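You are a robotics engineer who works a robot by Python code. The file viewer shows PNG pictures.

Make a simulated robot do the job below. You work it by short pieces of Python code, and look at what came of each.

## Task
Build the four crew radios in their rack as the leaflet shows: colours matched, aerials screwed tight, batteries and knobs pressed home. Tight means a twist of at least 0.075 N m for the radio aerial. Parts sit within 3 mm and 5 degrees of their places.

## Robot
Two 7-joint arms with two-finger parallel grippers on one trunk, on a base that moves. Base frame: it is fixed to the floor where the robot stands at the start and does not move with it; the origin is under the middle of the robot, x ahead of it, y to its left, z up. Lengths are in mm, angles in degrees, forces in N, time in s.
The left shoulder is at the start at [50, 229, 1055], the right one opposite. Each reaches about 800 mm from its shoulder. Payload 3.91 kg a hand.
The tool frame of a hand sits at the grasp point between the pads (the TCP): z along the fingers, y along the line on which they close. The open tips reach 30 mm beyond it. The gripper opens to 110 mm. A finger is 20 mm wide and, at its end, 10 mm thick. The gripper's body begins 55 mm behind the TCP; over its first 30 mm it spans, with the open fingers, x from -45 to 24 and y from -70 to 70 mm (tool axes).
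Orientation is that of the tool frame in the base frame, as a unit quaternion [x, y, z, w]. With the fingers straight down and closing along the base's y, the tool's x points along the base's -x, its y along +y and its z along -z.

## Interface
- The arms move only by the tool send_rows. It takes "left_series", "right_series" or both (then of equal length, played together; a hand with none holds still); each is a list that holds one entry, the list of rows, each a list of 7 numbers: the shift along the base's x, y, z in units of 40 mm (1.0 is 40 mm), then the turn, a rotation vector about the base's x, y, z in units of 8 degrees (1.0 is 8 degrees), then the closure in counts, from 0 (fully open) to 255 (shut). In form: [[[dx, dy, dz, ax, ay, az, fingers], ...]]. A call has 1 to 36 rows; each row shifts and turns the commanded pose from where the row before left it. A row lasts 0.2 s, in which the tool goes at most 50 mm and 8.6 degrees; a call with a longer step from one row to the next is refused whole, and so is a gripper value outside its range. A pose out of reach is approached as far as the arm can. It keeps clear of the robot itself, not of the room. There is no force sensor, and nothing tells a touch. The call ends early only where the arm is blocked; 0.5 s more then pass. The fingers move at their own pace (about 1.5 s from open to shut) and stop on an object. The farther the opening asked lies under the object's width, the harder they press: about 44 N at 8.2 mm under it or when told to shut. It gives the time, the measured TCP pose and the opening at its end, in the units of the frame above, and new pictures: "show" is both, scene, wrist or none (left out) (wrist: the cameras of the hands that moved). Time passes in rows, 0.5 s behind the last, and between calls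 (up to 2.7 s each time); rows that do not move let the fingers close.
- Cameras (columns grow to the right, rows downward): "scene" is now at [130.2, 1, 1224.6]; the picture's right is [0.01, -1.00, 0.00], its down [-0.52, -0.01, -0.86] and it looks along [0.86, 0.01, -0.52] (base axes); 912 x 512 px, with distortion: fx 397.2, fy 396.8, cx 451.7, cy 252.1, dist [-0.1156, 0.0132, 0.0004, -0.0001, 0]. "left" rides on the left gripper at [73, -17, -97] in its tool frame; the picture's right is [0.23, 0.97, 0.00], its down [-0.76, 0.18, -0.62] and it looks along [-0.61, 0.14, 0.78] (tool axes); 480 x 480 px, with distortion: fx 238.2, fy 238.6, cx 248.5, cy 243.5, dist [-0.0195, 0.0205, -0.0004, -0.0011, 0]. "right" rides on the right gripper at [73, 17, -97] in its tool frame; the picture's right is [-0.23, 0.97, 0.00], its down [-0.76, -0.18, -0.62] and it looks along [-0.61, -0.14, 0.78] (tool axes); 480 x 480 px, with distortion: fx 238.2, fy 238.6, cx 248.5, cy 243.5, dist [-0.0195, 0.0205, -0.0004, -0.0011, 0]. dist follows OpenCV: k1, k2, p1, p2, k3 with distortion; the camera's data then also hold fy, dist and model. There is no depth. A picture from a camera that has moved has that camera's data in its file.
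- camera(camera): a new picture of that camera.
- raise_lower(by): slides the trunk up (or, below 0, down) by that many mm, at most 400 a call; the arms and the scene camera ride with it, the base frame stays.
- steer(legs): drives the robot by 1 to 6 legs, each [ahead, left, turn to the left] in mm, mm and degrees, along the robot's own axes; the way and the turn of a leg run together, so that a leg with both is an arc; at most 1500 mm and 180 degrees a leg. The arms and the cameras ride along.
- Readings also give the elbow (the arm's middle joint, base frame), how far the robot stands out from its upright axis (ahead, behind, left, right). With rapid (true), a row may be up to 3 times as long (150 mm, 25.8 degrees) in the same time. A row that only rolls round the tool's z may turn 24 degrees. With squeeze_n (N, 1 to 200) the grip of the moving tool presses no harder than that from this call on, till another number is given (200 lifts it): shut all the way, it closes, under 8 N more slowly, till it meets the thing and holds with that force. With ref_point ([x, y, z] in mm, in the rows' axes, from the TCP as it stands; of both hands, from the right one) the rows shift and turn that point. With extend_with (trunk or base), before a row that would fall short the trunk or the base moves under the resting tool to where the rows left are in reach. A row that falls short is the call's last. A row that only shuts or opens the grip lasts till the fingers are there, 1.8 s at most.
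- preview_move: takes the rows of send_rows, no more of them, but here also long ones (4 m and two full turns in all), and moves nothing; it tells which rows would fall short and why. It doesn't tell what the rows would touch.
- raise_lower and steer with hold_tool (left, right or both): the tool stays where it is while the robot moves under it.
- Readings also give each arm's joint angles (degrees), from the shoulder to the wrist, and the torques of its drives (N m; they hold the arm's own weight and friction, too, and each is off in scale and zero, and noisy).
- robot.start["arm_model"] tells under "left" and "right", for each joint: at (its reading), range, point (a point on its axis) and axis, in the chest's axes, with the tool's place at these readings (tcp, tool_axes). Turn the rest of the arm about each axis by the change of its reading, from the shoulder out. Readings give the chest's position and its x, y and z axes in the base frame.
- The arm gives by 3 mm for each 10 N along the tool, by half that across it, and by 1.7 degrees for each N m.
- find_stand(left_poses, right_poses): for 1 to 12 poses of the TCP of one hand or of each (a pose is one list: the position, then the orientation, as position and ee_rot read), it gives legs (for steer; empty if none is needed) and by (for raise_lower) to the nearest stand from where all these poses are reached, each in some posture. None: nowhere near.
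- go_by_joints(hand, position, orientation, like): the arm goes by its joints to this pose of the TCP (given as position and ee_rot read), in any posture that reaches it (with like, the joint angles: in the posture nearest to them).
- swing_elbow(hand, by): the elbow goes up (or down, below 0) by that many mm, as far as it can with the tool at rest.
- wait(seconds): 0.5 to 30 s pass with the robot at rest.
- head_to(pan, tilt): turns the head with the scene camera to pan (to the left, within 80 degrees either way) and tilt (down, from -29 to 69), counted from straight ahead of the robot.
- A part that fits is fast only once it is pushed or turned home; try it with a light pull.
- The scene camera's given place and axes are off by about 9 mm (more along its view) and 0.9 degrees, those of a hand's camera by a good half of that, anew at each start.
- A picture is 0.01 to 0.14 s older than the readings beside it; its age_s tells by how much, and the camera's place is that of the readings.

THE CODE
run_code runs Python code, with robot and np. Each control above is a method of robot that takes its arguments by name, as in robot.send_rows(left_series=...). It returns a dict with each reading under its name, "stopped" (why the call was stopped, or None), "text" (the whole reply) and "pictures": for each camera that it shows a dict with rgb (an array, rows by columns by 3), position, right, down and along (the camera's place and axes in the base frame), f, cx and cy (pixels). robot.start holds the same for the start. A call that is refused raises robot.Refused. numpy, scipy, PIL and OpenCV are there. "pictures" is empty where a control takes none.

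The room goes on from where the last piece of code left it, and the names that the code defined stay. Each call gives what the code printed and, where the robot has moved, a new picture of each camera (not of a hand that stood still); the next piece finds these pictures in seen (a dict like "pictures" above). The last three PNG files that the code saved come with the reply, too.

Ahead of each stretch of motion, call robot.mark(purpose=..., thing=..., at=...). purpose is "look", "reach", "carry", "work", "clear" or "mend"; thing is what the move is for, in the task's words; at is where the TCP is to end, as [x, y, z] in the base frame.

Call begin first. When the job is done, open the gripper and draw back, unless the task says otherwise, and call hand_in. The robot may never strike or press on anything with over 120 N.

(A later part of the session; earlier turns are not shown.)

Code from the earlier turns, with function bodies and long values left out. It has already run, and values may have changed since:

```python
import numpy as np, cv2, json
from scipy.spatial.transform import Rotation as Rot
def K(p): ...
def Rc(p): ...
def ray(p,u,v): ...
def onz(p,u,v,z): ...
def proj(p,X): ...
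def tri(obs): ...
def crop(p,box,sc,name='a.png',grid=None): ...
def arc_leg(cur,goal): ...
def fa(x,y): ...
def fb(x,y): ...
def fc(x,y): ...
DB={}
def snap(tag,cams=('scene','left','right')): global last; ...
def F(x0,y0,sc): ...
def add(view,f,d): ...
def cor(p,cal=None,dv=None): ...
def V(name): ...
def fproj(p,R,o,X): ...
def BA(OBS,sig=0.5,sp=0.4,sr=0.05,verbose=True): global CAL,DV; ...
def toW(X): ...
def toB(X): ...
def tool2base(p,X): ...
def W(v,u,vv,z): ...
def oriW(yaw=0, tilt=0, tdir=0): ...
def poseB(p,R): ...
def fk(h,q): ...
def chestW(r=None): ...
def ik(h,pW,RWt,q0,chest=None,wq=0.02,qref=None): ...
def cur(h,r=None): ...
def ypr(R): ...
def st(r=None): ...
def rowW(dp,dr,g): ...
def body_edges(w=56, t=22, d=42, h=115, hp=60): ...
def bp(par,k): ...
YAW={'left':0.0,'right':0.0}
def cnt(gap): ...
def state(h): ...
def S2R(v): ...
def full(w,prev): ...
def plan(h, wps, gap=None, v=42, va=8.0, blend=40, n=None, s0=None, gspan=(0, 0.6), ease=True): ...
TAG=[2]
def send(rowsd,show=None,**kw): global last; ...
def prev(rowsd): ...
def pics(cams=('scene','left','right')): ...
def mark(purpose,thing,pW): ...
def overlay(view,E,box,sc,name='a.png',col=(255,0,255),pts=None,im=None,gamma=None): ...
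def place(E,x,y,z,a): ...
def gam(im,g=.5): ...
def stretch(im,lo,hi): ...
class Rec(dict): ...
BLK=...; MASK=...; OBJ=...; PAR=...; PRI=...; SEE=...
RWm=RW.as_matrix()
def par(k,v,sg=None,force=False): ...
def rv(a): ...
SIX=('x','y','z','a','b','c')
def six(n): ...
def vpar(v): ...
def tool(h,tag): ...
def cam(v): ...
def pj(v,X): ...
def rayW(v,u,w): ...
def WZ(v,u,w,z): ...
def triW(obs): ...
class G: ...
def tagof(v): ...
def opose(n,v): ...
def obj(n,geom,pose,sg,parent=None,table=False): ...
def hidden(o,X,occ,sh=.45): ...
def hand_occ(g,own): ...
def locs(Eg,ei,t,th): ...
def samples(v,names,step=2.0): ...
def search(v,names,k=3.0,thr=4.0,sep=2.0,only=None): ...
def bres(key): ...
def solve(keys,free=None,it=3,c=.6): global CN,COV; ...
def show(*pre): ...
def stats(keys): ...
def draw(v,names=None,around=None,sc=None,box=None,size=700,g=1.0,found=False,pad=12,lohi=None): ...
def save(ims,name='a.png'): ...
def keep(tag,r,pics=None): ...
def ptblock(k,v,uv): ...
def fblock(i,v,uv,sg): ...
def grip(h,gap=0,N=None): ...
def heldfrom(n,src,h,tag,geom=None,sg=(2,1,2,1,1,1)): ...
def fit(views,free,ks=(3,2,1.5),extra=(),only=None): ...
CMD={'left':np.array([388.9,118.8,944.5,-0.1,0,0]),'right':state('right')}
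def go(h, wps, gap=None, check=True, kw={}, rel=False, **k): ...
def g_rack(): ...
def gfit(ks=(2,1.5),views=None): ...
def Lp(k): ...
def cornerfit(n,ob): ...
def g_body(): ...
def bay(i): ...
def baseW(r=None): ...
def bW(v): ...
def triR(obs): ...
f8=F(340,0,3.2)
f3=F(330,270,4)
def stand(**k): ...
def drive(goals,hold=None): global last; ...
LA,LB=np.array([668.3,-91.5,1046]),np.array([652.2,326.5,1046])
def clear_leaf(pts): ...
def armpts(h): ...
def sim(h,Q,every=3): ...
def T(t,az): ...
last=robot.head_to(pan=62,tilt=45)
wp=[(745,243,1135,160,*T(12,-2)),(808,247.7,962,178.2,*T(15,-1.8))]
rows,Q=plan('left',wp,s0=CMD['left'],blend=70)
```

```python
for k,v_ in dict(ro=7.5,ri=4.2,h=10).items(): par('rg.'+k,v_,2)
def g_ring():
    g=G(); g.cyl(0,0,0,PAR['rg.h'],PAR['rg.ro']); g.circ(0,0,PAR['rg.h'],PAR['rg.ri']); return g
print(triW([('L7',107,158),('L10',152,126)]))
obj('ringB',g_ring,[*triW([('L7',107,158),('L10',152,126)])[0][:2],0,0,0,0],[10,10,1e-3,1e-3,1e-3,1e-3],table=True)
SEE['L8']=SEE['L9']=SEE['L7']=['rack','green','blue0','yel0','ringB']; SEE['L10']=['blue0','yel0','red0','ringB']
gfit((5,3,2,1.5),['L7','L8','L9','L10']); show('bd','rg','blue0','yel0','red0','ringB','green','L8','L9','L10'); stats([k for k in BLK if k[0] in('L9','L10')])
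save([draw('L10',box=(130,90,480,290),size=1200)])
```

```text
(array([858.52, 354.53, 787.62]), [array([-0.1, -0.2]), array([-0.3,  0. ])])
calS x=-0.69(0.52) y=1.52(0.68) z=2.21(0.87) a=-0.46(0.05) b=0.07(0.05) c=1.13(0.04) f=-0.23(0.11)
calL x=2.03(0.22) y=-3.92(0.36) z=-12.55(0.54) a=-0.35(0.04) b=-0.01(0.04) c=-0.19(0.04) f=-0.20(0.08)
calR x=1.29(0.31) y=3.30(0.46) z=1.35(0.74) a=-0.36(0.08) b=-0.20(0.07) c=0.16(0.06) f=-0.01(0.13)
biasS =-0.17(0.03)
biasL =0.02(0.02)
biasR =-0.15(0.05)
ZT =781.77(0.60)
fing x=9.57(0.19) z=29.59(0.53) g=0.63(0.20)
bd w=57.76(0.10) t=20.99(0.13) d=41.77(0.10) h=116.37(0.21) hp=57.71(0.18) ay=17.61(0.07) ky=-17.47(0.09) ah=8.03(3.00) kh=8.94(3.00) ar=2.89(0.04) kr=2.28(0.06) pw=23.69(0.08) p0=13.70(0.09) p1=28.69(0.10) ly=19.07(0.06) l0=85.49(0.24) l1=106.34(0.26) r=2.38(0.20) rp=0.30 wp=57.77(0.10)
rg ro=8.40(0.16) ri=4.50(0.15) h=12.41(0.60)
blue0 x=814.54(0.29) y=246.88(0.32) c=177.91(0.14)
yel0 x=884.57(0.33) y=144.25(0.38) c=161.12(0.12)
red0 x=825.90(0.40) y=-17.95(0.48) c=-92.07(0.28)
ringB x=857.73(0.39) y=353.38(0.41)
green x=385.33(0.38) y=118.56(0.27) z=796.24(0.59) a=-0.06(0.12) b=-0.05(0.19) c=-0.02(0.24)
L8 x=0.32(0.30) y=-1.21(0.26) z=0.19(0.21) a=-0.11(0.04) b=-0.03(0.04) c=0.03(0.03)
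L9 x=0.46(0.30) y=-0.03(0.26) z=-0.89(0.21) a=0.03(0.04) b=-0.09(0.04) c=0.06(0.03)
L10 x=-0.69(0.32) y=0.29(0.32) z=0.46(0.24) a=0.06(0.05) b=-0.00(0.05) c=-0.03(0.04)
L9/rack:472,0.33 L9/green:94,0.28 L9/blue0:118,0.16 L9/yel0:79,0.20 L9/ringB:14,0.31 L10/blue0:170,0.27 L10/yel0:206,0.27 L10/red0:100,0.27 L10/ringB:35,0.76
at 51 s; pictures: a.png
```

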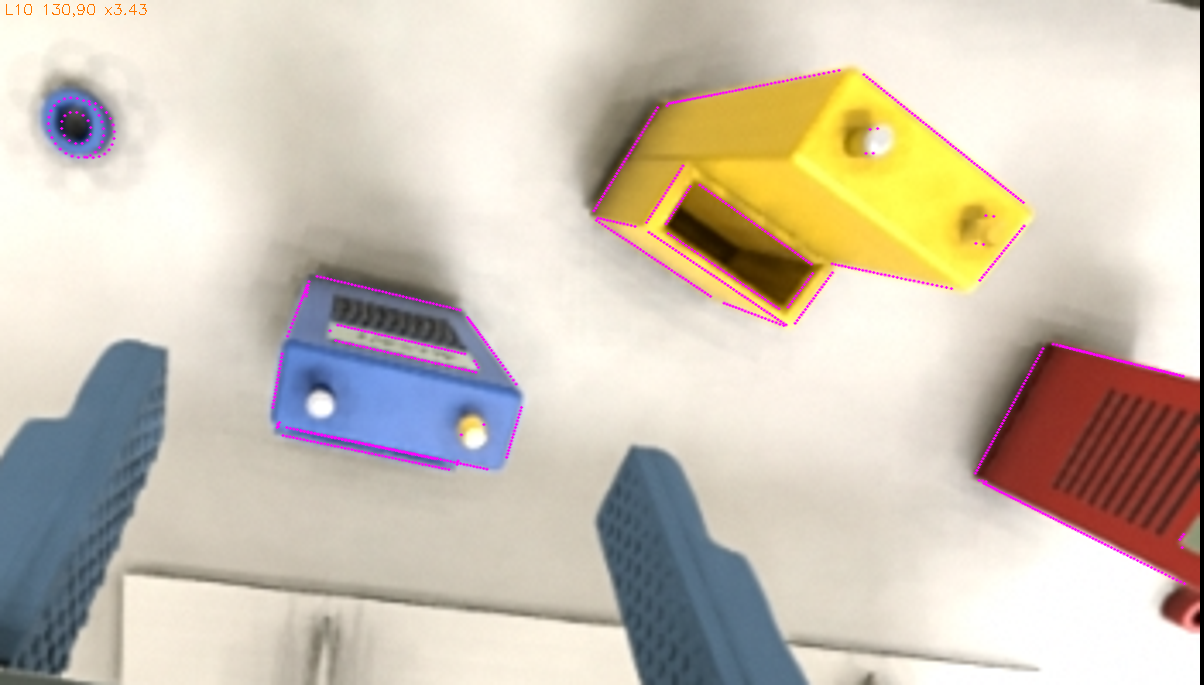

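```python
def S2R(v): return Rot.from_euler('z',v[3],degrees=True)*oriW(0,np.hypot(v[4],v[5]),np.degrees(np.arctan2(v[5],v[4])))
def state(h):
    p,R=cur(h); y,t,d=ypr(R); y=y+360*np.round((YAW[h]-y)/360)
    return np.r_[p,y,t*np.cos(np.radians(d-y)),t*np.sin(np.radians(d-y))]
CMD['left']=np.r_[808,247.7,962,178.2,-15,0]
go('left',[(811,246.8,893,177.8,-15,0)],gap=74,v=25,gspan=(.3,1))
grip('left',0,30)
t=pics(('left',))
heldfrom('blueH','blue0','left',t,sg=(2,1,2,1,1,1)); fit({f'L{t}':['blueH','yel0','red0']},['blueH'])
print(opose('blueH',f'L{t}')[1],clear_leaf(armpts('left')))
```

```text
left 5 rows; at [814.63 247.13 892.3  177.82 -15.14   0.17] err [ 3.63  0.33 -0.7   0.02 -0.14  0.17] gap 73.8 q [80.9, 88.0, -147.8, 44.4, -29.5, 34.5, -3.2] tq [1.5, 4.19, 0.54, -3.39, -0.13, -0.38, -0.11]
left gap 57.7 [813.99 247.08 892.4  177.82 -15.2    0.02]
pictures 11
L11/blueH:147,0.22 L11/yel0:275,0.49 L11/red0:28,0.23
blueH x=25.22(0.22) y=-1.71(0.30) z=-105.01(0.37) a=-0.62(0.21) b=-13.43(0.12) c=-0.31(0.25)
L11 x=1.33(0.09) y=-0.22(0.13) z=-0.51(0.17) a=-0.02(0.04) b=-0.05(0.05) c=-0.04(0.04)
[818.66 248.37 783.94] [249.  90.]
at 54 s; pictures: scene, left
```

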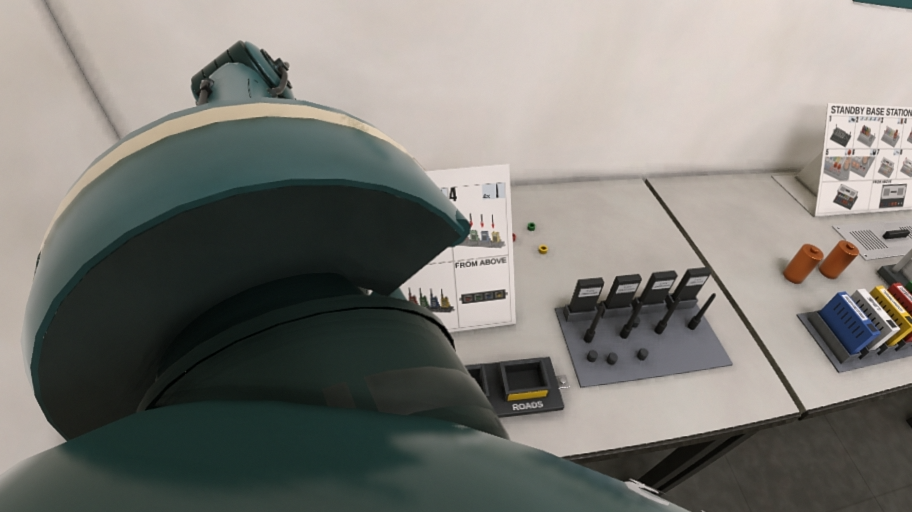

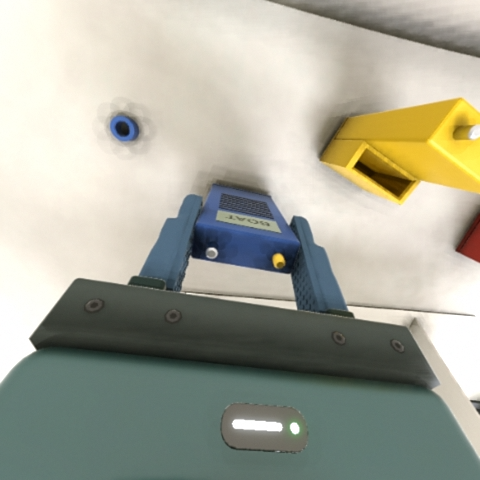

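```python
SEE['L11']=['blue0','yel0','red0','ringB']; BLK.pop(('L11','blueH'))
fit({'L11':SEE['L11']},[],ks=(4,3,2))
save([draw('L11',box=(100,90,480,290),size=1300)])
```

```text
L11/blue0:185,0.47 L11/yel0:278,0.53 L11/red0:27,0.87 L11/ringB:60,1.74
L11 x=1.49(0.04) y=-1.54(0.06) z=-1.22(0.08) a=0.15(0.03) b=0.02(0.04) c=-0.01(0.02)
at 54 s; pictures: a.png
```

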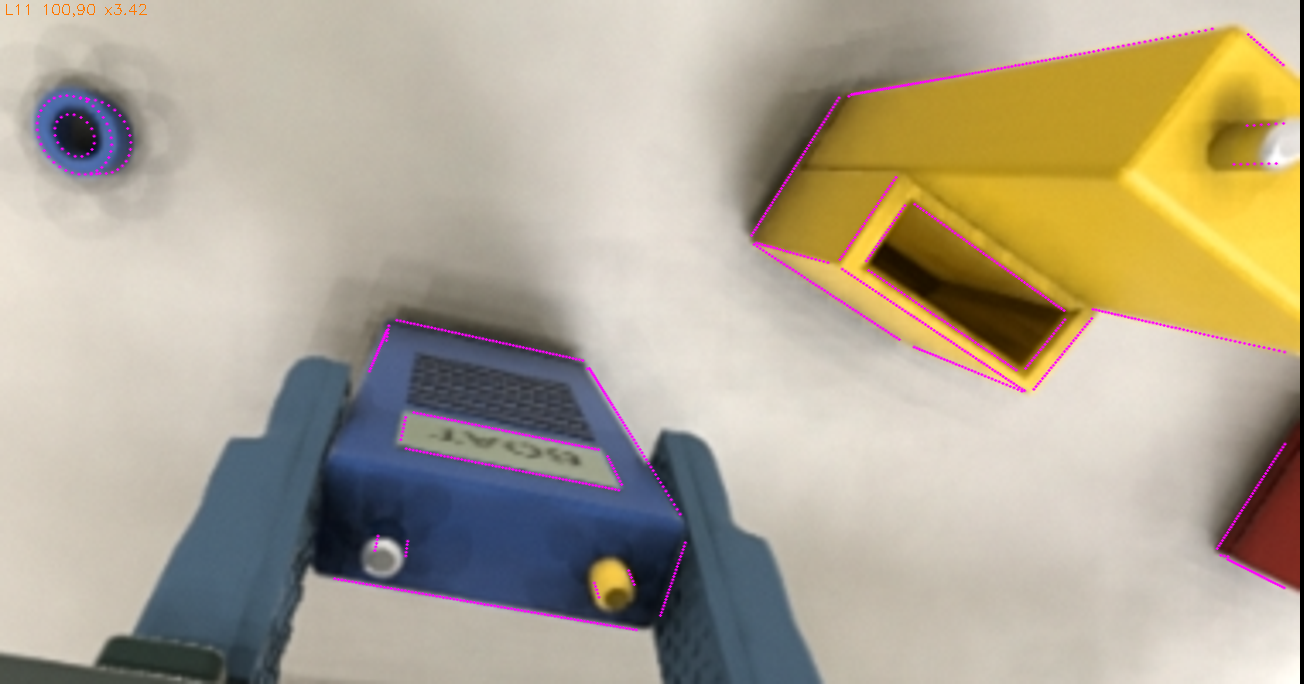

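```python
def R2S(R,yref):
    y,t,d=ypr(R); y=y+360*np.round((yref-y)/360); return np.array([y,t*np.cos(np.radians(d-y)),t*np.sin(np.radians(d-y))])
def toolfor(n,Ro,to,yref):
    d=six(n); Rl=rv([d[3],d[4],0])@rv([0,0,d[5]]); Rp=Ro@Rl.T; tp=np.array(to)-Rp@d[:3]
    return np.r_[tp,R2S(Rot.from_matrix(Rp@np.diag([-1.,1,-1])),yref)]
heldfrom('blueH','blue0','left',11,sg=(2,1,2,.5,1,.5))
tg=toolfor('blueH',np.eye(3),bay('blue'),0); print(six('blueH'),tg)
mark('carry','blue radio body',tg)
tl=tuple(tg[4:])
wp=[(800,247,1010,178,*tl),(770,225,1200,160,*tl),(560,110,1200,75,*tl),(tg[0]+15,tg[1],1020,5,*tl),(tg[0],tg[1],tg[2]+42,tg[3],*tl)]
rows,Q=plan('left',wp,s0=CMD['left'],blend=[60,60,90,40],v=40); sim('left',Q,4); print(prev({'left':rows}))
```

```text
[  29.6    -1.06 -105.33    0.13  -15.      0.11] [382.73  19.88 904.98  -0.11 -15.    -0.13]
[810. 247. 906. 178. -15.  -0.] [  83.   93. -138.   49.  -48.   37.    6.] 0.0 elb [ 516.  263. 1263.] [258.  96.]
[ 794.  242. 1049.  174.  -15.   -0.] [ 71. 112. -92.  69. -81.  60.  18.] 0.0 elb [ 468.  336. 1309.] [321. 203.]
[ 757.  218. 1187.  155.  -15.   -0.] [ 67. 120. -67.  78. -81.  80.   3.] 0.0 elb [ 439.  360. 1339.] [364. 316.]
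[ 682.  177. 1200.  124.  -15.   -0.] [ 73. 126. -67.  95. -75.  84. -17.] 0.0 elb [ 409.  385. 1334.] [381. 331.]
[ 605.  135. 1197.   93.  -15.   -0.] [ 78. 129. -67. 109. -70.  88. -36.] 0.0 elb [ 397.  396. 1322.] [382. 336.]
[ 531.   94. 1163.   62.  -15.   -0.] [ 82. 128. -72. 123. -68.  87. -54.] 0.0 elb [ 402.  395. 1309.] [370. 319.]
[ 459.   54. 1088.   31.  -15.   -0.] [ 79. 120. -85. 134. -75.  78. -70.] 0.0 elb [ 434.  371. 1306.] [342. 277.]
[391.  20. 987.   3. -15.  -0.] [ 69. 101. -98. 137. -94.  64. -77.] 0.0 elb [ 501.  292. 1289.] [287. 256.]
[383.  20. 947.  -0. -15.  -0.] [  65.   96. -103.  134. -100.   57.  -76.] 0.0 elb [ 513.  269. 1278.] [272. 242.]
['every row is in reach']
at 54 s; pictures: scene
```

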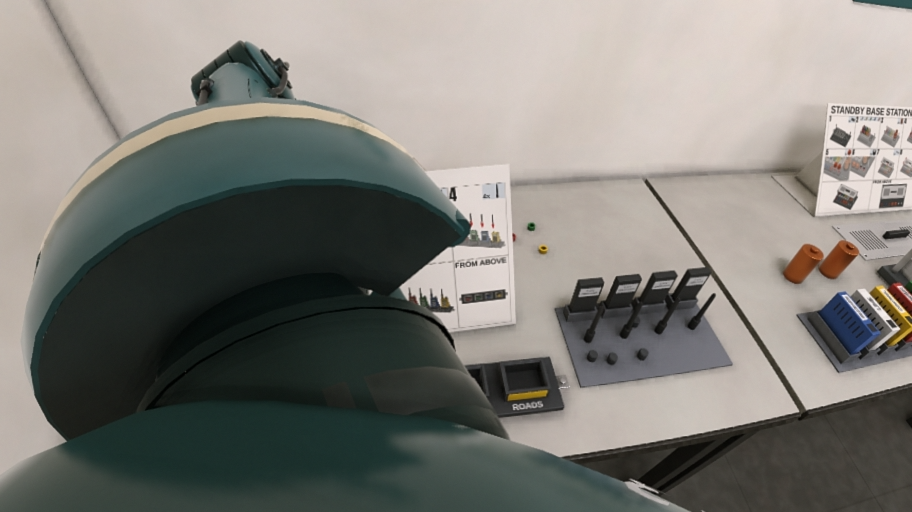

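```python
go('left',wp,blend=[60,60,90,40],v=40)
def offs(n,v,to,Ro=np.eye(3)):
    R,t_=opose(n,v); print('offset',t_-to,'rot',np.degrees(Rot.from_matrix(R@Ro.T).as_rotvec())); return t_-to,np.degrees(Rot.from_matrix(R@Ro.T).as_rotvec())
t=pics(('left',)); fit({f'L{t}':['rack','green','blueH']},['blueH'],ks=(4,3,2,1.5))
offs('blueH',f'L{t}',bay('blue'))
save([draw(f'L{t}',around=['blueH'],size=700,pad=40,g=.7)])
```

```text
left 31 rows; at [383.35  20.95 947.4    0.05 -15.22   0.06] err [ 0.62  1.06  0.42  0.17 -0.22  0.19] gap 57.7 q [72.9, 96.4, -109.9, 134.4, -99.8, 58.7, -77.1] tq [2.35, 3.79, 2.34, 2.16, 0.23, -0.14, -0.14]
pictures 12
L12/rack:871,0.29 L12/green:101,0.68 L12/blueH:180,0.22
blueH x=30.48(0.16) y=-0.63(0.17) z=-106.39(0.27) a=0.10(0.10) b=-15.26(0.08) c=0.17(0.19)
L12 x=-0.22(0.08) y=0.64(0.11) z=-0.37(0.08) a=-0.07(0.03) b=0.21(0.04) c=-0.10(0.02)
offset [ 0.16  2.36 40.79] rot [0.09 0.17 0.1 ]
at 60 s; pictures: scene, left, a.png
```

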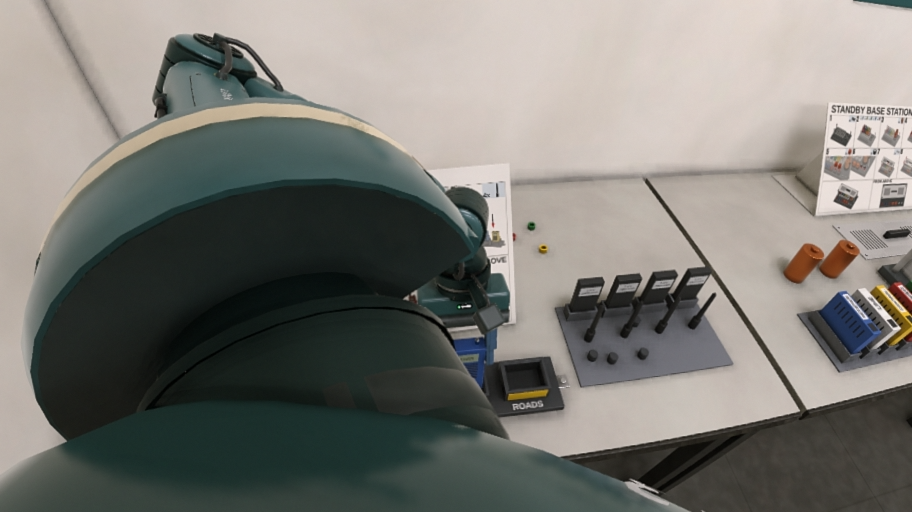

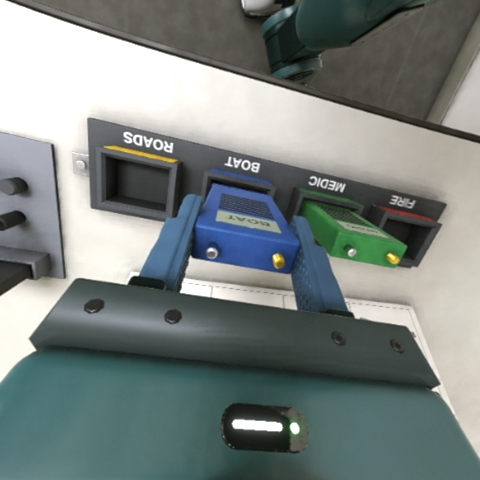

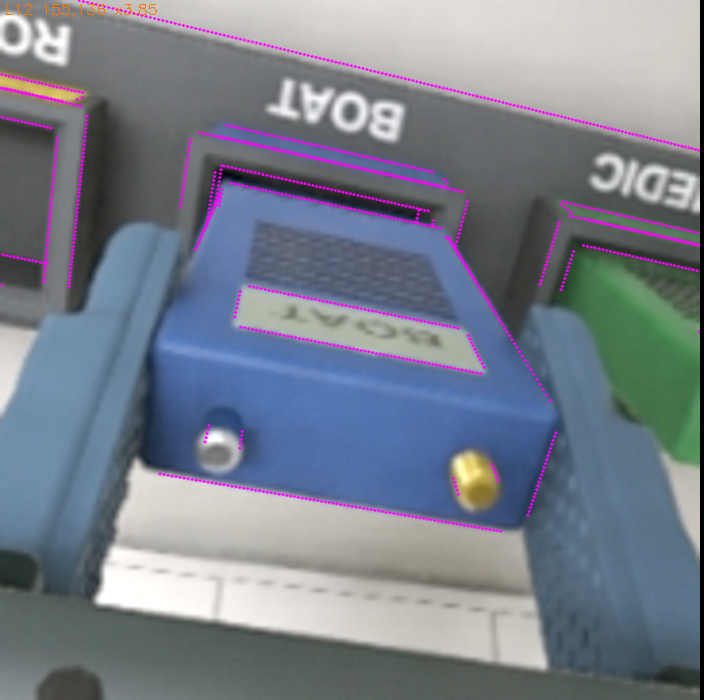

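```python
go('left',[(0,-2.2,-7),(0,-2.2,-42.5)],rel=True,v=9,blend=4)
t=pics(('left',)); fit({f'L{t}':['rack','green','blueH']},[],ks=(3,2,1.5))
offs('blueH',f'L{t}',bay('blue'))
```

```text
left 7 rows; at [384.38  17.94 905.8    0.2  -15.07   0.02] err [ 1.65  0.26  1.32  0.32 -0.07  0.14] gap 57.7 q [68.5, 90.6, -113.1, 129.1, -104.1, 51.6, -75.2] tq [1.02, 2.8, 1.64, 1.49, -0.13, -0.53, -0.18]
pictures 13
L13/rack:857,0.25 L13/green:140,0.61 L13/blueH:90,1.96
L13 x=1.18(0.05) y=-0.12(0.07) z=-0.97(0.06) a=0.03(0.02) b=0.25(0.03) c=-0.03(0.02)
offset [ 2.8  -1.3  -1.41] rot [0.14 0.06 0.33]
at 62 s; pictures: scene, left
```

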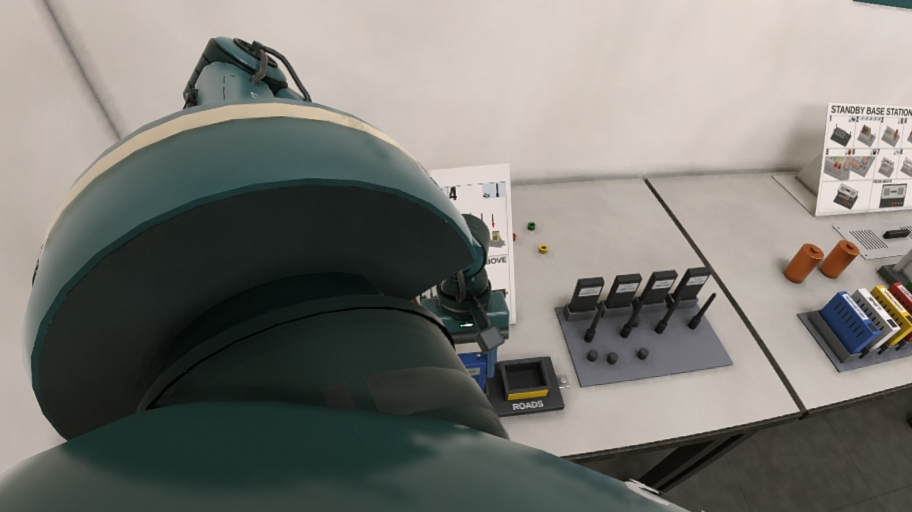

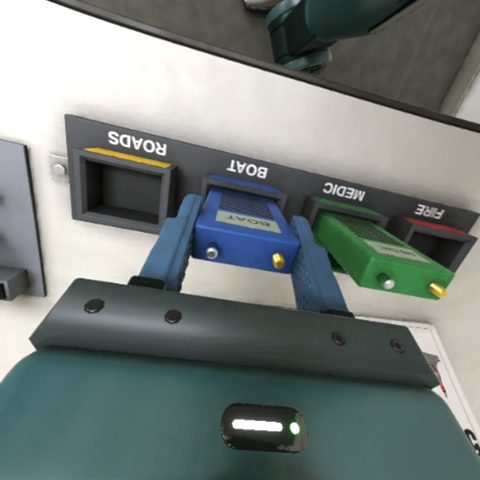

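```python
obj('blue',g_body,[*bay('blue'),0,0,0],[.7,.7,1.5,.4,.4,.7]); BLK.pop(('L13','blueH'))
fit({'L13':['rack','green','blue']},['blue'],ks=(3,2,1.5)); o_,_=offs('blue','L13',bay('blue'))
def release(h,gap,dz=0.):
    send({h:[[0,0,0,0,0,0,cnt(gap)]]})
if abs(o_[2])<2:
    mark('clear','blue radio body',[395,18,980]); release('left',73)
    yp=six('yel0'); a_=np.radians(yp[5]); u_=np.array([np.cos(a_),np.sin(a_)])
    YG=np.r_[yp[:2]+8.5*u_,892,yp[5],-35,0]; pre=YG+np.r_[28*u_,52,0,0,0]
    mark('reach','yellow radio body',YG)
    wp=[(400,18,1000,0,-15,0),(560,90,1150,75,-20,0),(790,160,1120,150,-33,0),tuple(pre)]
    rows,Q=plan('left',wp,s0=CMD['left'],blend=[40,100,70],v=40); sim('left',Q,4)
    go('left',wp,blend=[40,100,70],v=40,gap=86,gspan=(.2,.6))
    st(); print(clear_leaf(armpts('left'))); t=pics(('left',))
    fit({f'L{t}':['yel0','red0','ringB']},[],ks=(4,3,2))
```

```text
L13/rack:845,0.27 L13/green:140,0.41 L13/blue:141,0.17
blue x=384.24(0.28) y=17.81(0.18) z=796.45(0.31) a=-0.05(0.11) b=0.34(0.17) c=0.13(0.21)
L13 x=1.25(0.05) y=-0.15(0.07) z=-0.99(0.06) a=0.04(0.02) b=0.28(0.03) c=-0.04(0.02)
offset [ 0.18 -0.77  0.88] rot [-0.05  0.34  0.13]
[385.  18. 917.  -0. -15.  -0.] [  70.   93. -112.  131. -103.   54.  -76.] 0.0 elb [ 518.  255. 1266.] [259. 227.]
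[ 434.   33. 1032.   16.  -16.    0.] [ 78. 112. -95. 134. -82.  72. -78.] 0.0 elb [ 466.  338. 1292.] [309. 245.]
[ 502.   64. 1095.   48.  -18.    0.] [ 82. 123. -85. 126. -71.  77. -65.] 0.0 elb [ 420.  381. 1298.] [347. 258.]
[ 578.   94. 1134.   79.  -21.    0.] [ 82. 128. -80. 115. -68.  77. -48.] 0.0 elb [ 401.  394. 1302.] [365. 273.]
[ 669.  123. 1136.  110.  -26.    0.] [ 81. 127. -81. 102. -72.  67. -29.] 0.0 elb [ 406.  391. 1303.] [362. 261.]
[ 765.  151. 1115.  142.  -32.    0.] [ 79. 121. -86.  89. -82.  53.  -4.] 0.0 elb [ 433.  370. 1303.] [341. 233.]
[837. 157. 983. 159. -35.   0.] [  72.  103. -107.   69.  -80.   26.   12.] 0.0 elb [ 494.  301. 1284.] [286. 121.]
[850. 156. 944. 161. -35.   0.] [  70.   95. -115.   60.  -69.   19.    9.] 0.0 elb [ 512.  269. 1270.] [266.  96.]
left 27 rows; at [849.05 157.37 947.2  160.96 -35.28   0.12] err [-0.98  1.3   3.2  -0.15 -0.28  0.12] gap 86.7 q [80.4, 96.8, -121.9, 61.4, -73.4, 20.2, 10.8] tq [1.72, 3.2, 2.77, -1.93, -0.07, -0.69, -0.21]
left [849.05 157.37 947.2 ] yaw,tilt,dir [160.96  35.28 -19.22] gap 86.7 q [80.4, 96.8, -121.9, 61.4, -73.4, 20.2, 10.8] tq [1.72, 3.2, 2.77, -1.93, -0.07, -0.69, -0.21] elb [ 512.  279. 1268.]
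right [  11.74 -260.06 1264.2 ] yaw,tilt,dir [-66.76   0.     0.  ] gap 110.0 q [97.7, 36.0, -61.4, 118.7, -66.8, 115.1, -90.5] tq [11.01, -0.61, 4.98, -2.39, 0.06, 0.03, -0.07] elb [-247. -348. 1318.]
chest (array([   0.89,   91.95, 1274.  ]), np.float64(-66.96535124336431)) t 68.6 stopped None {"left joints allow a turn about the tool's z of": [180.0, -160.0]}
[265.  97.]
pictures 14
L14/yel0:145,0.89 L14/red0:203,0.30 L14/ringB:35,1.15
L14 x=0.01(0.10) y=-0.71(0.08) z=-0.43(0.10) a=0.11(0.03) b=-0.02(0.05) c=0.03(0.02)
at 69 s; pictures: scene, left
```

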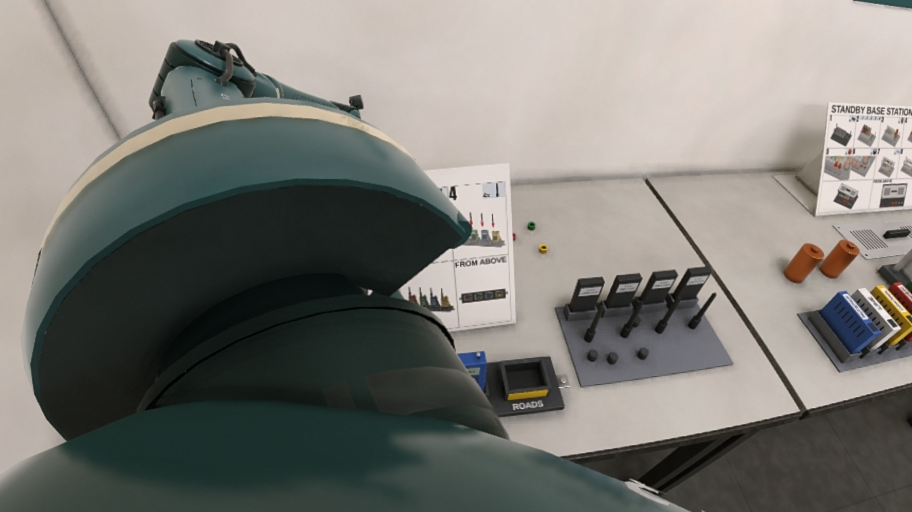

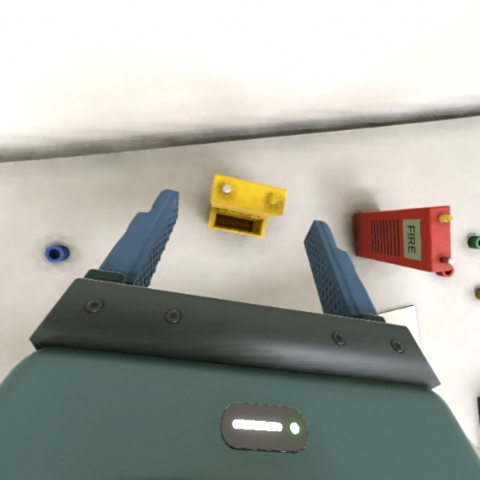

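```python
wp=[tuple(YG+[0.3,-.8,-.5,0,0,0])]
rows,Q=plan('left',wp,s0=CMD['left'],v=22); sim('left',Q,9)
q,e_,pts=ik('left',Q[-1][:3],S2R(Q[-1]),last['left_joint angles'])
if clear_leaf(pts).min()>52:
    go('left',wp,gap=74,v=22,gspan=(.3,1)); print(clear_leaf(armpts('left')),state('left')-YG)
    if np.linalg.norm((state('left')-YG)[:3])<5:
        grip('left',0,35); t=pics(('left',))
```

```text
[853. 155. 938. 161. -35.   0.] [  80.   94. -125.   59.  -67.   19.    7.] 0.0 elb [ 513.  265. 1264.] [260.  93.]
[877. 146. 892. 161. -35.   0.] [  47.   80. -105.   38.  -24.   18.  -25.] 0.1 elb [ 529.  207. 1219.] [216.  68.]
left 5 rows; at [877.36 147.41 891.5  160.76 -35.12   0.27] err [ 0.54  1.21  0.   -0.36 -0.12  0.27] gap 74.3 q [58.7, 78.9, -124.1, 38.3, -8.0, 17.6, -34.6] tq [3.59, 11.43, 0.78, -3.23, -0.11, -0.73, -0.08]
[219.  69.] [ 0.84  0.41 -0.5  -0.36 -0.12  0.27]
left gap 57.6 [877.42 147.05 891.8  161.35 -35.08   0.2 ]
pictures 15
at 71 s; pictures: scene, left
```

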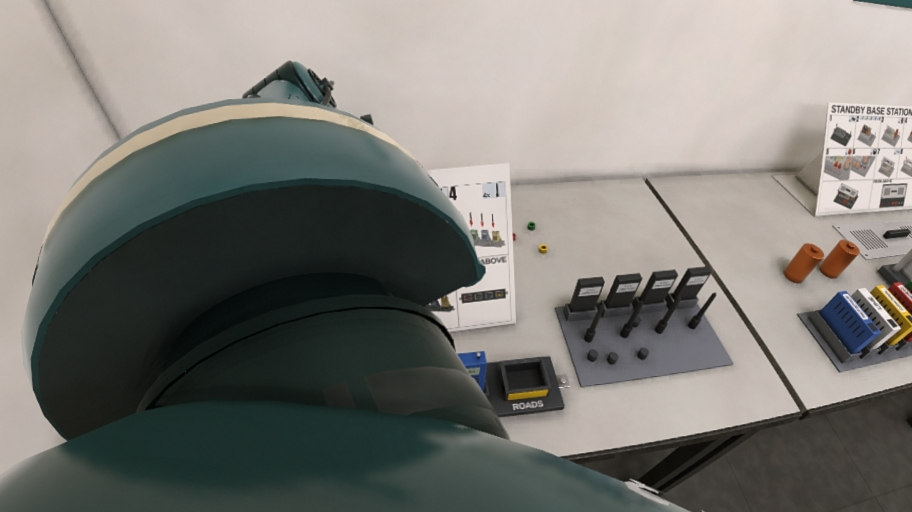

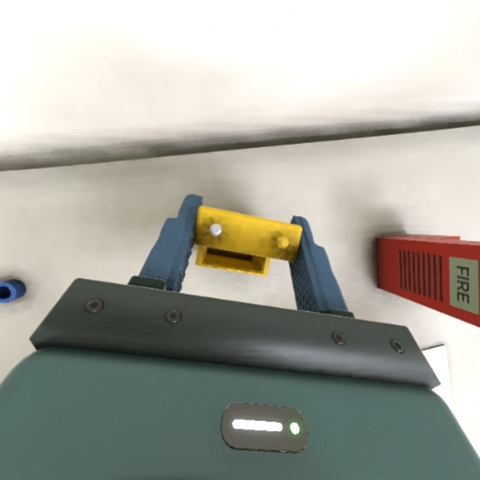

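```python
fit({'L15':['yel0','red0']},[],ks=(3,2))
heldfrom('yelH','yel0','left',15,sg=(2,1,2,.5,1,.5))
tg=toolfor('yelH',np.eye(3),bay('yellow'),0); print(six('yelH'),tg)
mark('carry','yellow radio body',tg)
tl=tuple(tg[4:])
wp=[(850,150,1020,161,*tl),(790,120,1205,140,*tl),(570,10,1200,65,*tl),(tg[0]+15,tg[1],1020,5,*tl),(tg[0],tg[1],tg[2]+42,tg[3],*tl)]
go('left',wp,blend=[60,60,90,40],v=40)
t=pics(('left','scene')); MASK[f'S{t}']=[(0,0,500,512)]
fit({f'L{t}':['rack','blue','yelH'],f'S{t}':['rack','yelH']},['yelH'],ks=(4,3,2,1.5))
offs('yelH',f'L{t}',bay('yellow'))
save([draw(f'L{t}',around=['yelH'],size=600,pad=40,g=.7),draw(f'S{t}',around=['yelH'],size=600,pad=30,g=.7)])
```

```text
L15/yel0:158,0.61 L15/red0:177,0.34
L15 x=0.44(0.05) y=-1.13(0.06) z=-1.67(0.15) a=0.18(0.04) b=-0.12(0.05) c=-0.15(0.02)
[ 56.73  -0.54 -92.58   0.02 -32.97  -0.03] [386.82 -80.74 904.11   0.03 -32.97  -0.02]
left 29 rows; at [387.78 -76.56 947.6   -0.04 -32.84   0.28] err [ 0.97  4.18  1.49 -0.06  0.13  0.3 ] gap 57.8 q [76.2, 78.5, -107.2, 112.0, -68.0, 60.0, -93.8] tq [6.32, 3.51, 3.18, 1.75, 0.63, -0.02, -0.14]
pictures 16
L16/rack:441,0.47 L16/blue:58,0.51 L16/yelH:112,0.48 S16/rack:152,0.33 S16/yelH:70,0.66
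yelH x=55.69(0.33) y=-1.17(0.19) z=-90.49(0.23) a=0.36(0.14) b=-33.66(0.13) c=0.84(0.19)
L16 x=0.14(0.09) y=0.15(0.12) z=-0.82(0.16) a=0.08(0.03) b=0.04(0.04) c=0.03(0.02)
S16 x=0.18(0.39) y=0.10(0.37) z=-0.13(0.42) a=0.01(0.04) b=-0.02(0.03) c=0.02(0.05)
offset [ 1.54  4.39 44.97] rot [ 0.68 -0.79  0.65]
at 77 s; pictures: scene, left, a.png
```

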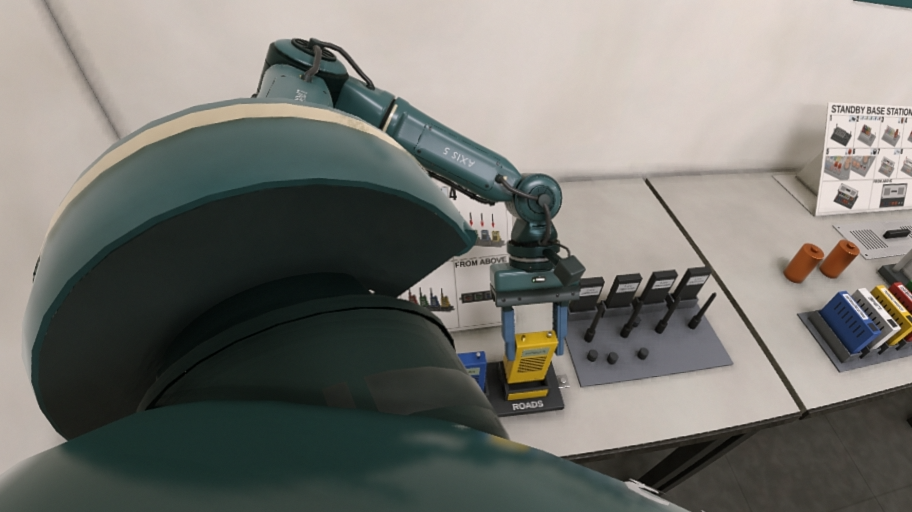

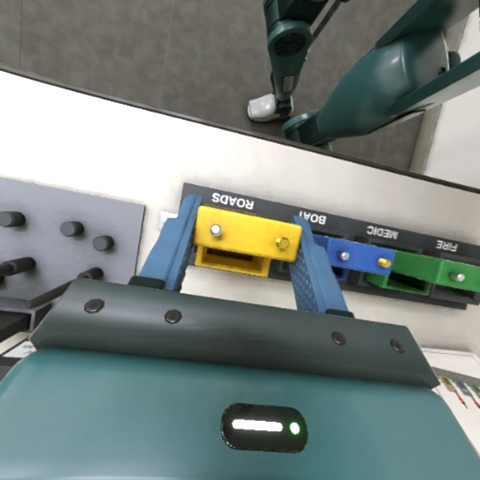

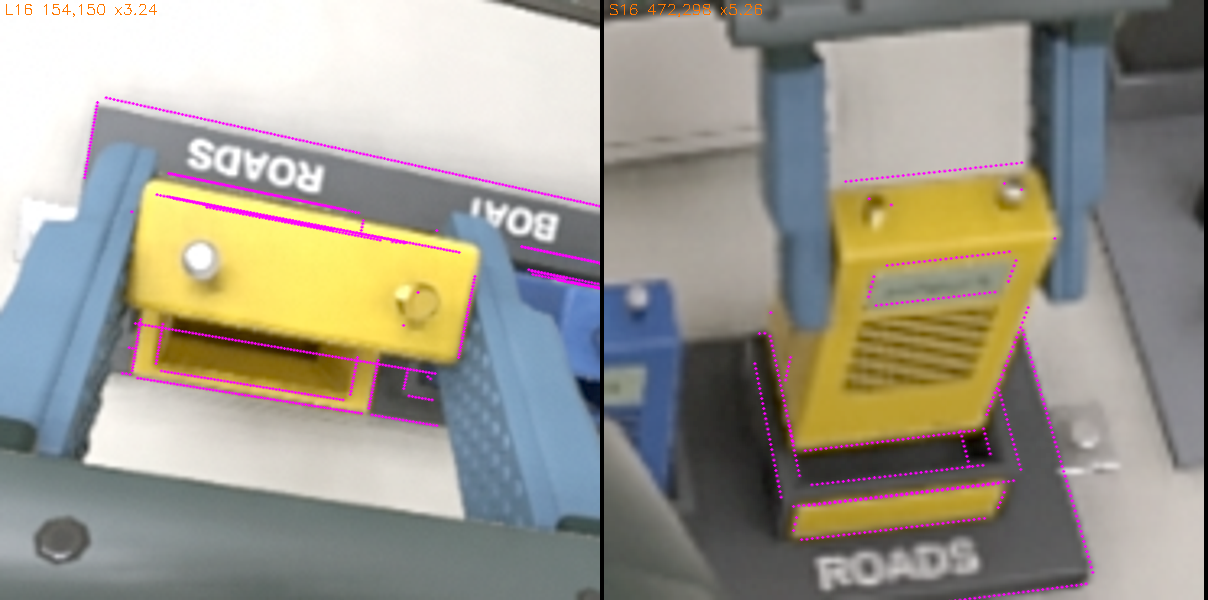

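```python
def heldfrom(n,src,h,tag,geom=None,sg=(2,1,2,1,1,1)):
    v=h[0].upper()+str(tag); R,t=opose(src,v); Rp,tp=tool(h,tag); Rp=Rp@np.diag([-1.,1,-1]); Rl=Rp.T@R; tl=Rp.T@(t-tp)
    z=Rl[:,2]; s_=np.hypot(z[0],z[1]); ab=np.degrees([-z[1],z[0]])*np.arctan2(s_,z[2])/max(s_,1e-9); c=np.degrees(Rot.from_matrix(rv([*ab,0]).T@Rl).as_rotvec()[2])
    obj(n,geom or OBJ[src]['geom'],[*tl,*ab,c],sg,parent=h)
heldfrom('yelH','yel0','left',15,sg=(2,1,2,.7,1,.7)); print(six('yelH'))
for k in SIX: PAR['L16.'+k]=0
fit({f'L{t}':['rack','blue','yelH'],f'S{t}':['rack','yelH']},['yelH'],ks=(4,3,2,1.5))
offs('yelH',f'L{t}',bay('yellow'))
save([draw(f'L{t}',around=['yelH'],size=600,pad=40,g=.7),draw(f'S{t}',around=['yelH'],size=600,pad=30,g=.7)])
```

```text
[ 56.73  -0.54 -92.58   0.02 -35.13  -0.03]
L16/rack:449,0.49 L16/blue:58,0.50 L16/yelH:115,0.32 S16/rack:151,0.31 S16/yelH:81,0.45
yelH x=56.31(0.26) y=-1.11(0.17) z=-92.19(0.20) a=-0.05(0.12) b=-34.42(0.12) c=-0.03(0.13)
L16 x=0.27(0.09) y=0.15(0.12) z=-0.62(0.16) a=0.05(0.03) b=0.06(0.04) c=0.05(0.02)
S16 x=0.00(0.38) y=-0.03(0.37) z=-0.28(0.41) a=0.02(0.04) b=-0.03(0.03) c=0.00(0.05)
offset [ 1.24  4.41 43.41] rot [ 0.28 -1.52 -0.09]
at 77 s; pictures: a.png
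```

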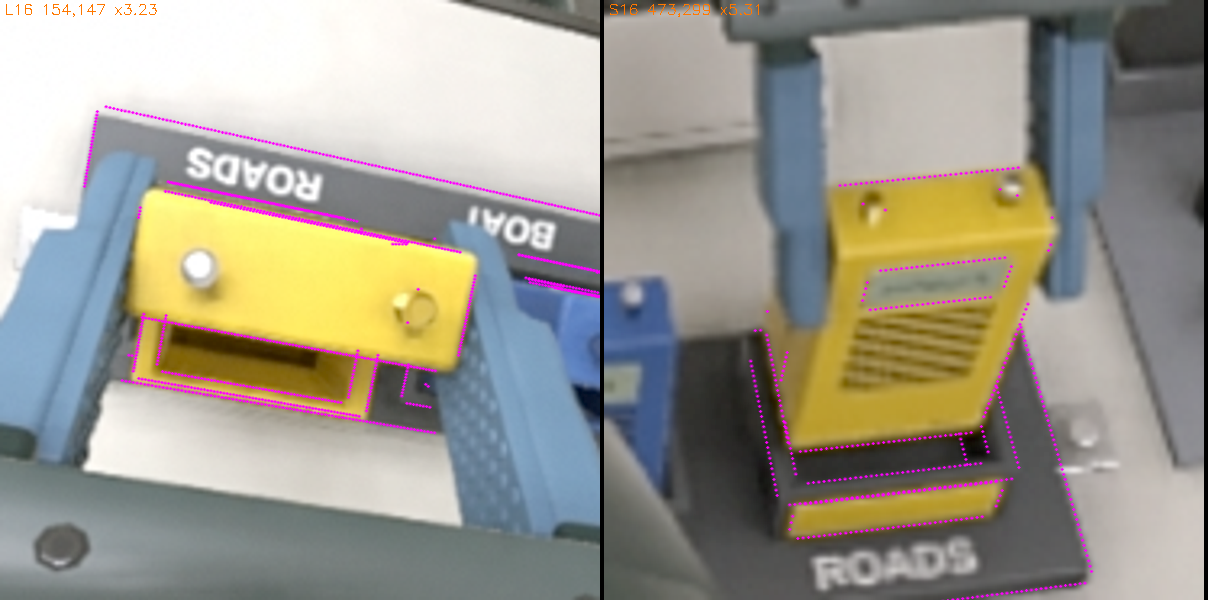

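```python
def delta(h,n,v,to,Ro=np.eye(3)):
    R,t_=opose(n,v); return toolfor(n,Ro,to,CMD[h][3])-toolfor(n,R,t_,CMD[h][3])
d_=delta('left','yelH',f'L{t}',bay('yellow')); goal=state('left')+d_; print(d_)
go('left',[d_+[0,0,32,0,0,0]],rel=True,v=8); e_=goal-state('left'); print(e_)
if np.hypot(*e_[:2])<2.5:
    go('left',[np.r_[e_[:2]*.7,-4],np.r_[e_[:2]*.7,e_[2]-1.5]],rel=True,v=9,blend=2)
    t=pics(('left','scene')); MASK[f'S{t}']=[(0,0,500,512)]
    obj('yellow',g_body,[*bay('yellow'),0,0,0],[.7,.7,1.5,.4,.4,.7])
    fit({f'L{t}':['rack','blue','yellow'],f'S{t}':['rack','yellow']},['yellow'],ks=(3,2,1.5)); o_,_=offs('yellow',f'L{t}',bay('yellow'))
```

```text
[  1.63  -3.89 -43.53   0.    -1.52  -0.29]
left 4 rows; at [390.19 -84.85 935.2   -0.06 -34.42  -0.21] err [ 1.74 -0.22  0.62 -0.09  0.08  0.1 ] gap 57.8 q [74.2, 76.4, -107.3, 108.6, -65.5, 58.5, -97.2] tq [6.05, 3.53, 3.05, 1.52, 0.53, -0.18, -0.16]
[ -0.77   4.4  -31.13   0.02   0.05   0.2 ]
at 78 s; pictures: scene, left
```

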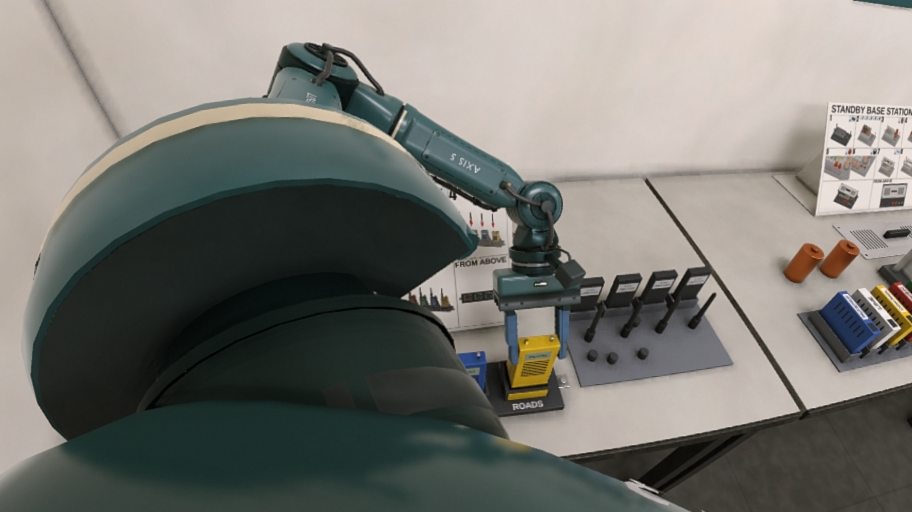

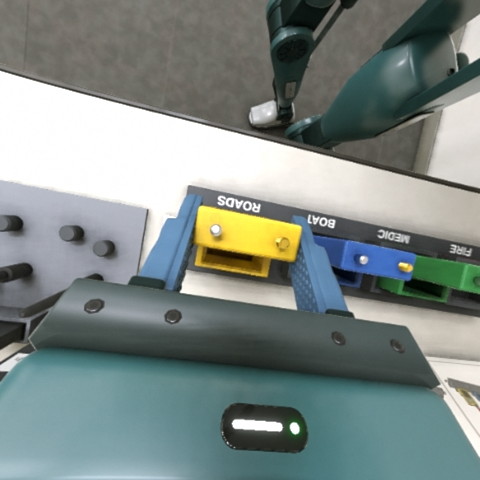

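```python
t=pics(('left','scene')); MASK[f'S{t}']=[(0,0,500,512)]
for v in DB:
    if v[0]=='L':
        p=DB[v]; R=Rot.from_quat(p['quat']); print(v,R.inv().apply(p['position']-p['tcp']).round(1),np.degrees((R.inv()*Rot.from_matrix(Rc(p))).as_rotvec()).round(2),p['age_s'])
print(robot.camera(camera='left')['text'])
```

```text
pictures 17
L0 [ 73.2 -19.1 -96.6] [-32.4  -25.81  73.8 ] 0.035
L1 [ 73.1 -16.  -96.1] [-32.51 -25.78  73.86] 0.034
L2 [ 72.2 -16.7 -95.1] [-32.43 -25.72  73.74] 0.017
L3 [ 74.  -17.1 -96.6] [-32.55 -25.72  73.84] 0.018
L4 [ 75.  -17.1 -96.9] [-32.37 -25.75  73.66] 0.025
L5 [ 72.3 -16.9 -97.4] [-32.58 -25.83  73.88] 0.034
L6 [ 73.4 -17.5 -96.8] [-32.44 -25.89  73.8 ] 0.027
L7 [ 73.1 -18.  -96.3] [-32.5  -25.96  73.71] 0.026
L8 [ 71.6 -17.1 -96.3] [-32.68 -25.87  73.71] 0.03
L9 [ 71.7 -18.7 -98.3] [-32.65 -25.63  73.73] 0.037
L10 [ 74.  -18.5 -96.1] [-32.45 -25.7   73.76] 0.045
L11 [ 72.  -19.  -96.9] [-32.66 -25.86  73.73] 0.013
L12 [ 71.  -18.1 -95.4] [-32.7  -25.76  73.68] 0.038
L13 [ 73.7 -16.7 -97.5] [-32.48 -25.82  73.88] 0.014
L14 [ 73.9 -18.9 -96.3] [-32.44 -25.88  73.62] 0.036
L15 [ 73.2 -17.6 -97.1] [-32.42 -25.84  73.74] 0.043
L16 [ 72.5 -17.5 -98.1] [-32.42 -25.94  73.6 ] 0.028
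L17 [ 72.5 -16.3 -97.2] [-32.63 -25.76  73.68] 0.044
taken
at 78 s; pictures: none, as the robot has not moved
```

```python
Ls=[v for v in DB if v[0]=='L']
mt=np.mean([Rot.from_quat(DB[v]['quat']).inv().apply(DB[v]['position']-DB[v]['tcp']) for v in Ls],0)
mR=Rot.concatenate([Rot.from_quat(DB[v]['quat']).inv()*Rot.from_matrix(Rc(DB[v])) for v in Ls]).mean().as_matrix()
MT={'left':(mR,mt),'right':(np.diag([1,-1,1.])@mR@np.diag([-1,1,1.]),mt*[1,-1,1])}
print(mt)
for v in DB:
    if v[0]=='R':
        p=DB[v]; R=Rot.from_quat(p['quat']); print(v,R.inv().apply(p['position']-p['tcp']).round(1),np.degrees((Rot.from_matrix(MT['right'][0]).inv()*R.inv()*Rot.from_matrix(Rc(p))).as_rotvec()).round(2))
def two(v):
    p=DB[v]; Rm,tm=MT[p['cam']]
    Ra=RWm.T@Rc(p)@Rm.T; ta=toW(p['position'])-Ra@tm
    return (Ra,ta),(RWm.T@Rot.from_quat(p['quat']).as_matrix(),toW(p['tcp']))
WA=.5
def setup(v):
    p=DB[v]; (Ra,ta),(Rb,tb)=two(v); Rm,tm=MT[p['cam']]
    R=Rot.from_matrix([Ra,Rb]).mean([WA,1-WA]).as_matrix(); t_=WA*ta+(1-WA)*tb
    p['R0']=R@Rm; p['o0']=t_+R@tm; p['piv']=t_
    for c in 'SLR':
        if c+v[1:] in DB: DB[c+v[1:]]['tool'+p['cam']]=(R,t_)
for v in DB:
    if v[0]!='S':
        setup(v); vpar(v)
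        for k in SIX: PRI[v+'.'+k]=(0,.9 if k in'xyz' else .1)
SEE['L17']=['rack','blue','yelH']; SEE['S17']=['rack','yelH']
gfit((2,1.5))
A_=[];B_=[]
for v in SEE:
    if v[0]!='S':
        (Ra,ta),(Rb,tb)=two(v); R,t_=tool(DB[v]['cam'],tagof(v)); A_.append(np.r_[t_-ta,np.degrees(Rot.from_matrix(R@Ra.T).as_rotvec())]); B_.append(np.r_[t_-tb,np.degrees(Rot.from_matrix(R@Rb.T).as_rotvec())]); print(v,A_[-1],B_[-1])
print(np.std(A_,0),np.std(B_,0)); show('bd','rk','rack','green','blue','yelH')
```

```text
[ 72.91 -17.59 -96.73]
R0 [ 73.6  16.5 -97.4] [ 0.07 -0.08 -0.  ]
R1 [ 73.7  16.6 -98. ] [ 0.1   0.01 -0.09]
R2 [ 72.6  15.2 -99.8] [ 0.03  0.03 -0.08]
R8 [ 72.8  15.2 -97.4] [-0.08 -0.09  0.03]
R9 [ 71.4  16.9 -97.8] [ 0.04 -0.04  0.22]
calS x=-0.60(0.51) y=2.45(0.62) z=2.41(0.84) a=-0.41(0.05) b=0.05(0.04) c=1.10(0.04) f=-0.17(0.10)
calL x=2.55(0.22) y=-3.62(0.30) z=-12.09(0.50) a=-0.22(0.03) b=-0.00(0.03) c=-0.21(0.04) f=0.00(0.07)
calR x=-0.49(0.33) y=5.75(0.45) z=1.05(0.73) a=-0.16(0.10) b=-0.24(0.09) c=0.05(0.08) f=0.02(0.13)
biasS =-0.15(0.03)
biasL =0.07(0.02)
biasR =-0.16(0.05)
ZT =781.73(0.52)
fing x=9.54(0.18) z=29.63(0.48) g=0.56(0.21)
L1 [ 0.03 -1.24  0.44 -0.01 -0.02  0.13] [-0.17  0.3  -0.21  0.03  0.02  0.04]
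L2 [-0.49 -0.38  1.75  0.09 -0.08 -0.02] [ 0.06  0.56 -0.    0.07  0.02  0.01]
L3 [-0.57 -0.07 -0.52 -0.03  0.18 -0.03] [ 0.42 -0.87 -0.71 -0.13  0.14 -0.08]
R1 [ 0.75  1.48 -0.31 -0.   -0.03 -0.04] [-0.24  0.55  0.83 -0.02  0.08  0.03]
R2 [-0.41  3.05 -2.17  0.04 -0.04 -0.04] [-0.12  0.74  0.87  0.02 -0.    0.04]
L4 [ 0.36  0.99  0.98 -0.05  0.02  0.  ] [ 2.53  0.14  0.94  0.03 -0.11  0.08]
L5 [-0.59 -0.63  0.02 -0.02  0.1   0.  ] [ 0.14  0.01  0.74  0.06  0.06 -0.12]
L6 [ 0.15  0.12 -0.61  0.07 -0.01  0.01] [-0.29 -0.04 -0.52 -0.   -0.02 -0.07]
L7 [-1.39 -0.43  0.42 -0.02  0.13  0.  ] [-0.83 -0.44  0.07  0.09  0.03 -0.01]
L8 [ 0.02 -1.52  0.18 -0.08 -0.03 -0.01] [-0.62 -0.   -0.07  0.06  0.04  0.01]
L9 [-0.23 -0.41 -1.04  0.07 -0.15  0.02] [0.44 0.72 0.51 0.01 0.03 0.1 ]
L10 [-1.64  0.65  0.62 -0.16  0.11  0.1 ] [-0.22  1.47  0.2  -0.18 -0.01  0.11]
L11 [ 0.79 -1.5  -0.16  0.22  0.08  0.  ] [-0.28 -0.18 -0.1   0.15  0.2  -0.01]
L12 [-0.64  0.32  0.14 -0.15  0.1  -0.1 ] [ 1.01  0.16 -1.51  0.    0.02 -0.04]
L13 [ 0.87 -0.6  -0.54 -0.01  0.18  0.  ] [ 0.26  0.14  0.38 -0.03  0.21 -0.13]
L14 [-0.52 -0.58 -0.02  0.02  0.02  0.02] [0.93 0.41 0.22 0.08 0.02 0.17]
L15 [-0.25 -1.07 -1.13  0.08  0.   -0.04] [-0.09 -0.93 -0.66  0.15 -0.05  0.  ]
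L16 [ 0.02 -0.54 -0.2   0.09  0.04 -0.02] [ 1.17 -0.66  0.75 -0.02 -0.02  0.15]
L17 [-0.87  0.02  0.05 -0.06  0.09 -0.06] [-0.17  1.55  0.23  0.06  0.04 -0.04]
[0.66 1.07 0.82 0.09 0.09 0.05] [0.75 0.66 0.62 0.08 0.08 0.08]
bd w=57.74(0.08) t=21.18(0.06) d=41.88(0.07) h=116.16(0.18) hp=57.70(0.14) ay=17.61(0.06) ky=-17.52(0.06) ah=7.41(2.99) kh=8.94(3.00) ar=2.94(0.03) kr=2.30(0.04) pw=23.22(0.05) p0=13.68(0.07) p1=29.12(0.07) ly=18.99(0.04) l0=85.84(0.17) l1=106.23(0.19) r=2.60(0.12) rp=0.30 wp=57.80(0.08)
rk px=48.25(0.06) py=209.29(0.17) pz=11.72(0.25) bx=3.58(0.05) ox=29.16(0.03) oy=36.88(0.04) bz=42.42(0.25) ix=21.82(0.03) iy=29.68(0.03) ch=2.63(0.05) pitch=99.82(0.08) ly=32.11(0.05) lz0=17.40(0.27) lz1=41.68(0.27) fz=12.89(0.26)
rack x=390.75(0.25) y=68.39(0.23) c=0.03(0.04)
green x=384.19(0.29) y=118.82(0.26) z=796.37(0.50) a=0.12(0.08) b=0.27(0.10) c=-0.25(0.11)
blue x=383.44(0.31) y=18.04(0.28) z=796.59(0.52) a=-0.02(0.10) b=0.69(0.12) c=0.26(0.12)
yelH x=57.09(0.31) y=-0.29(0.21) z=-93.27(0.49) a=-0.12(0.09) b=-34.98(0.08) c=-0.14(0.11)
at 78 s; pictures: none, as the robot has not moved
```

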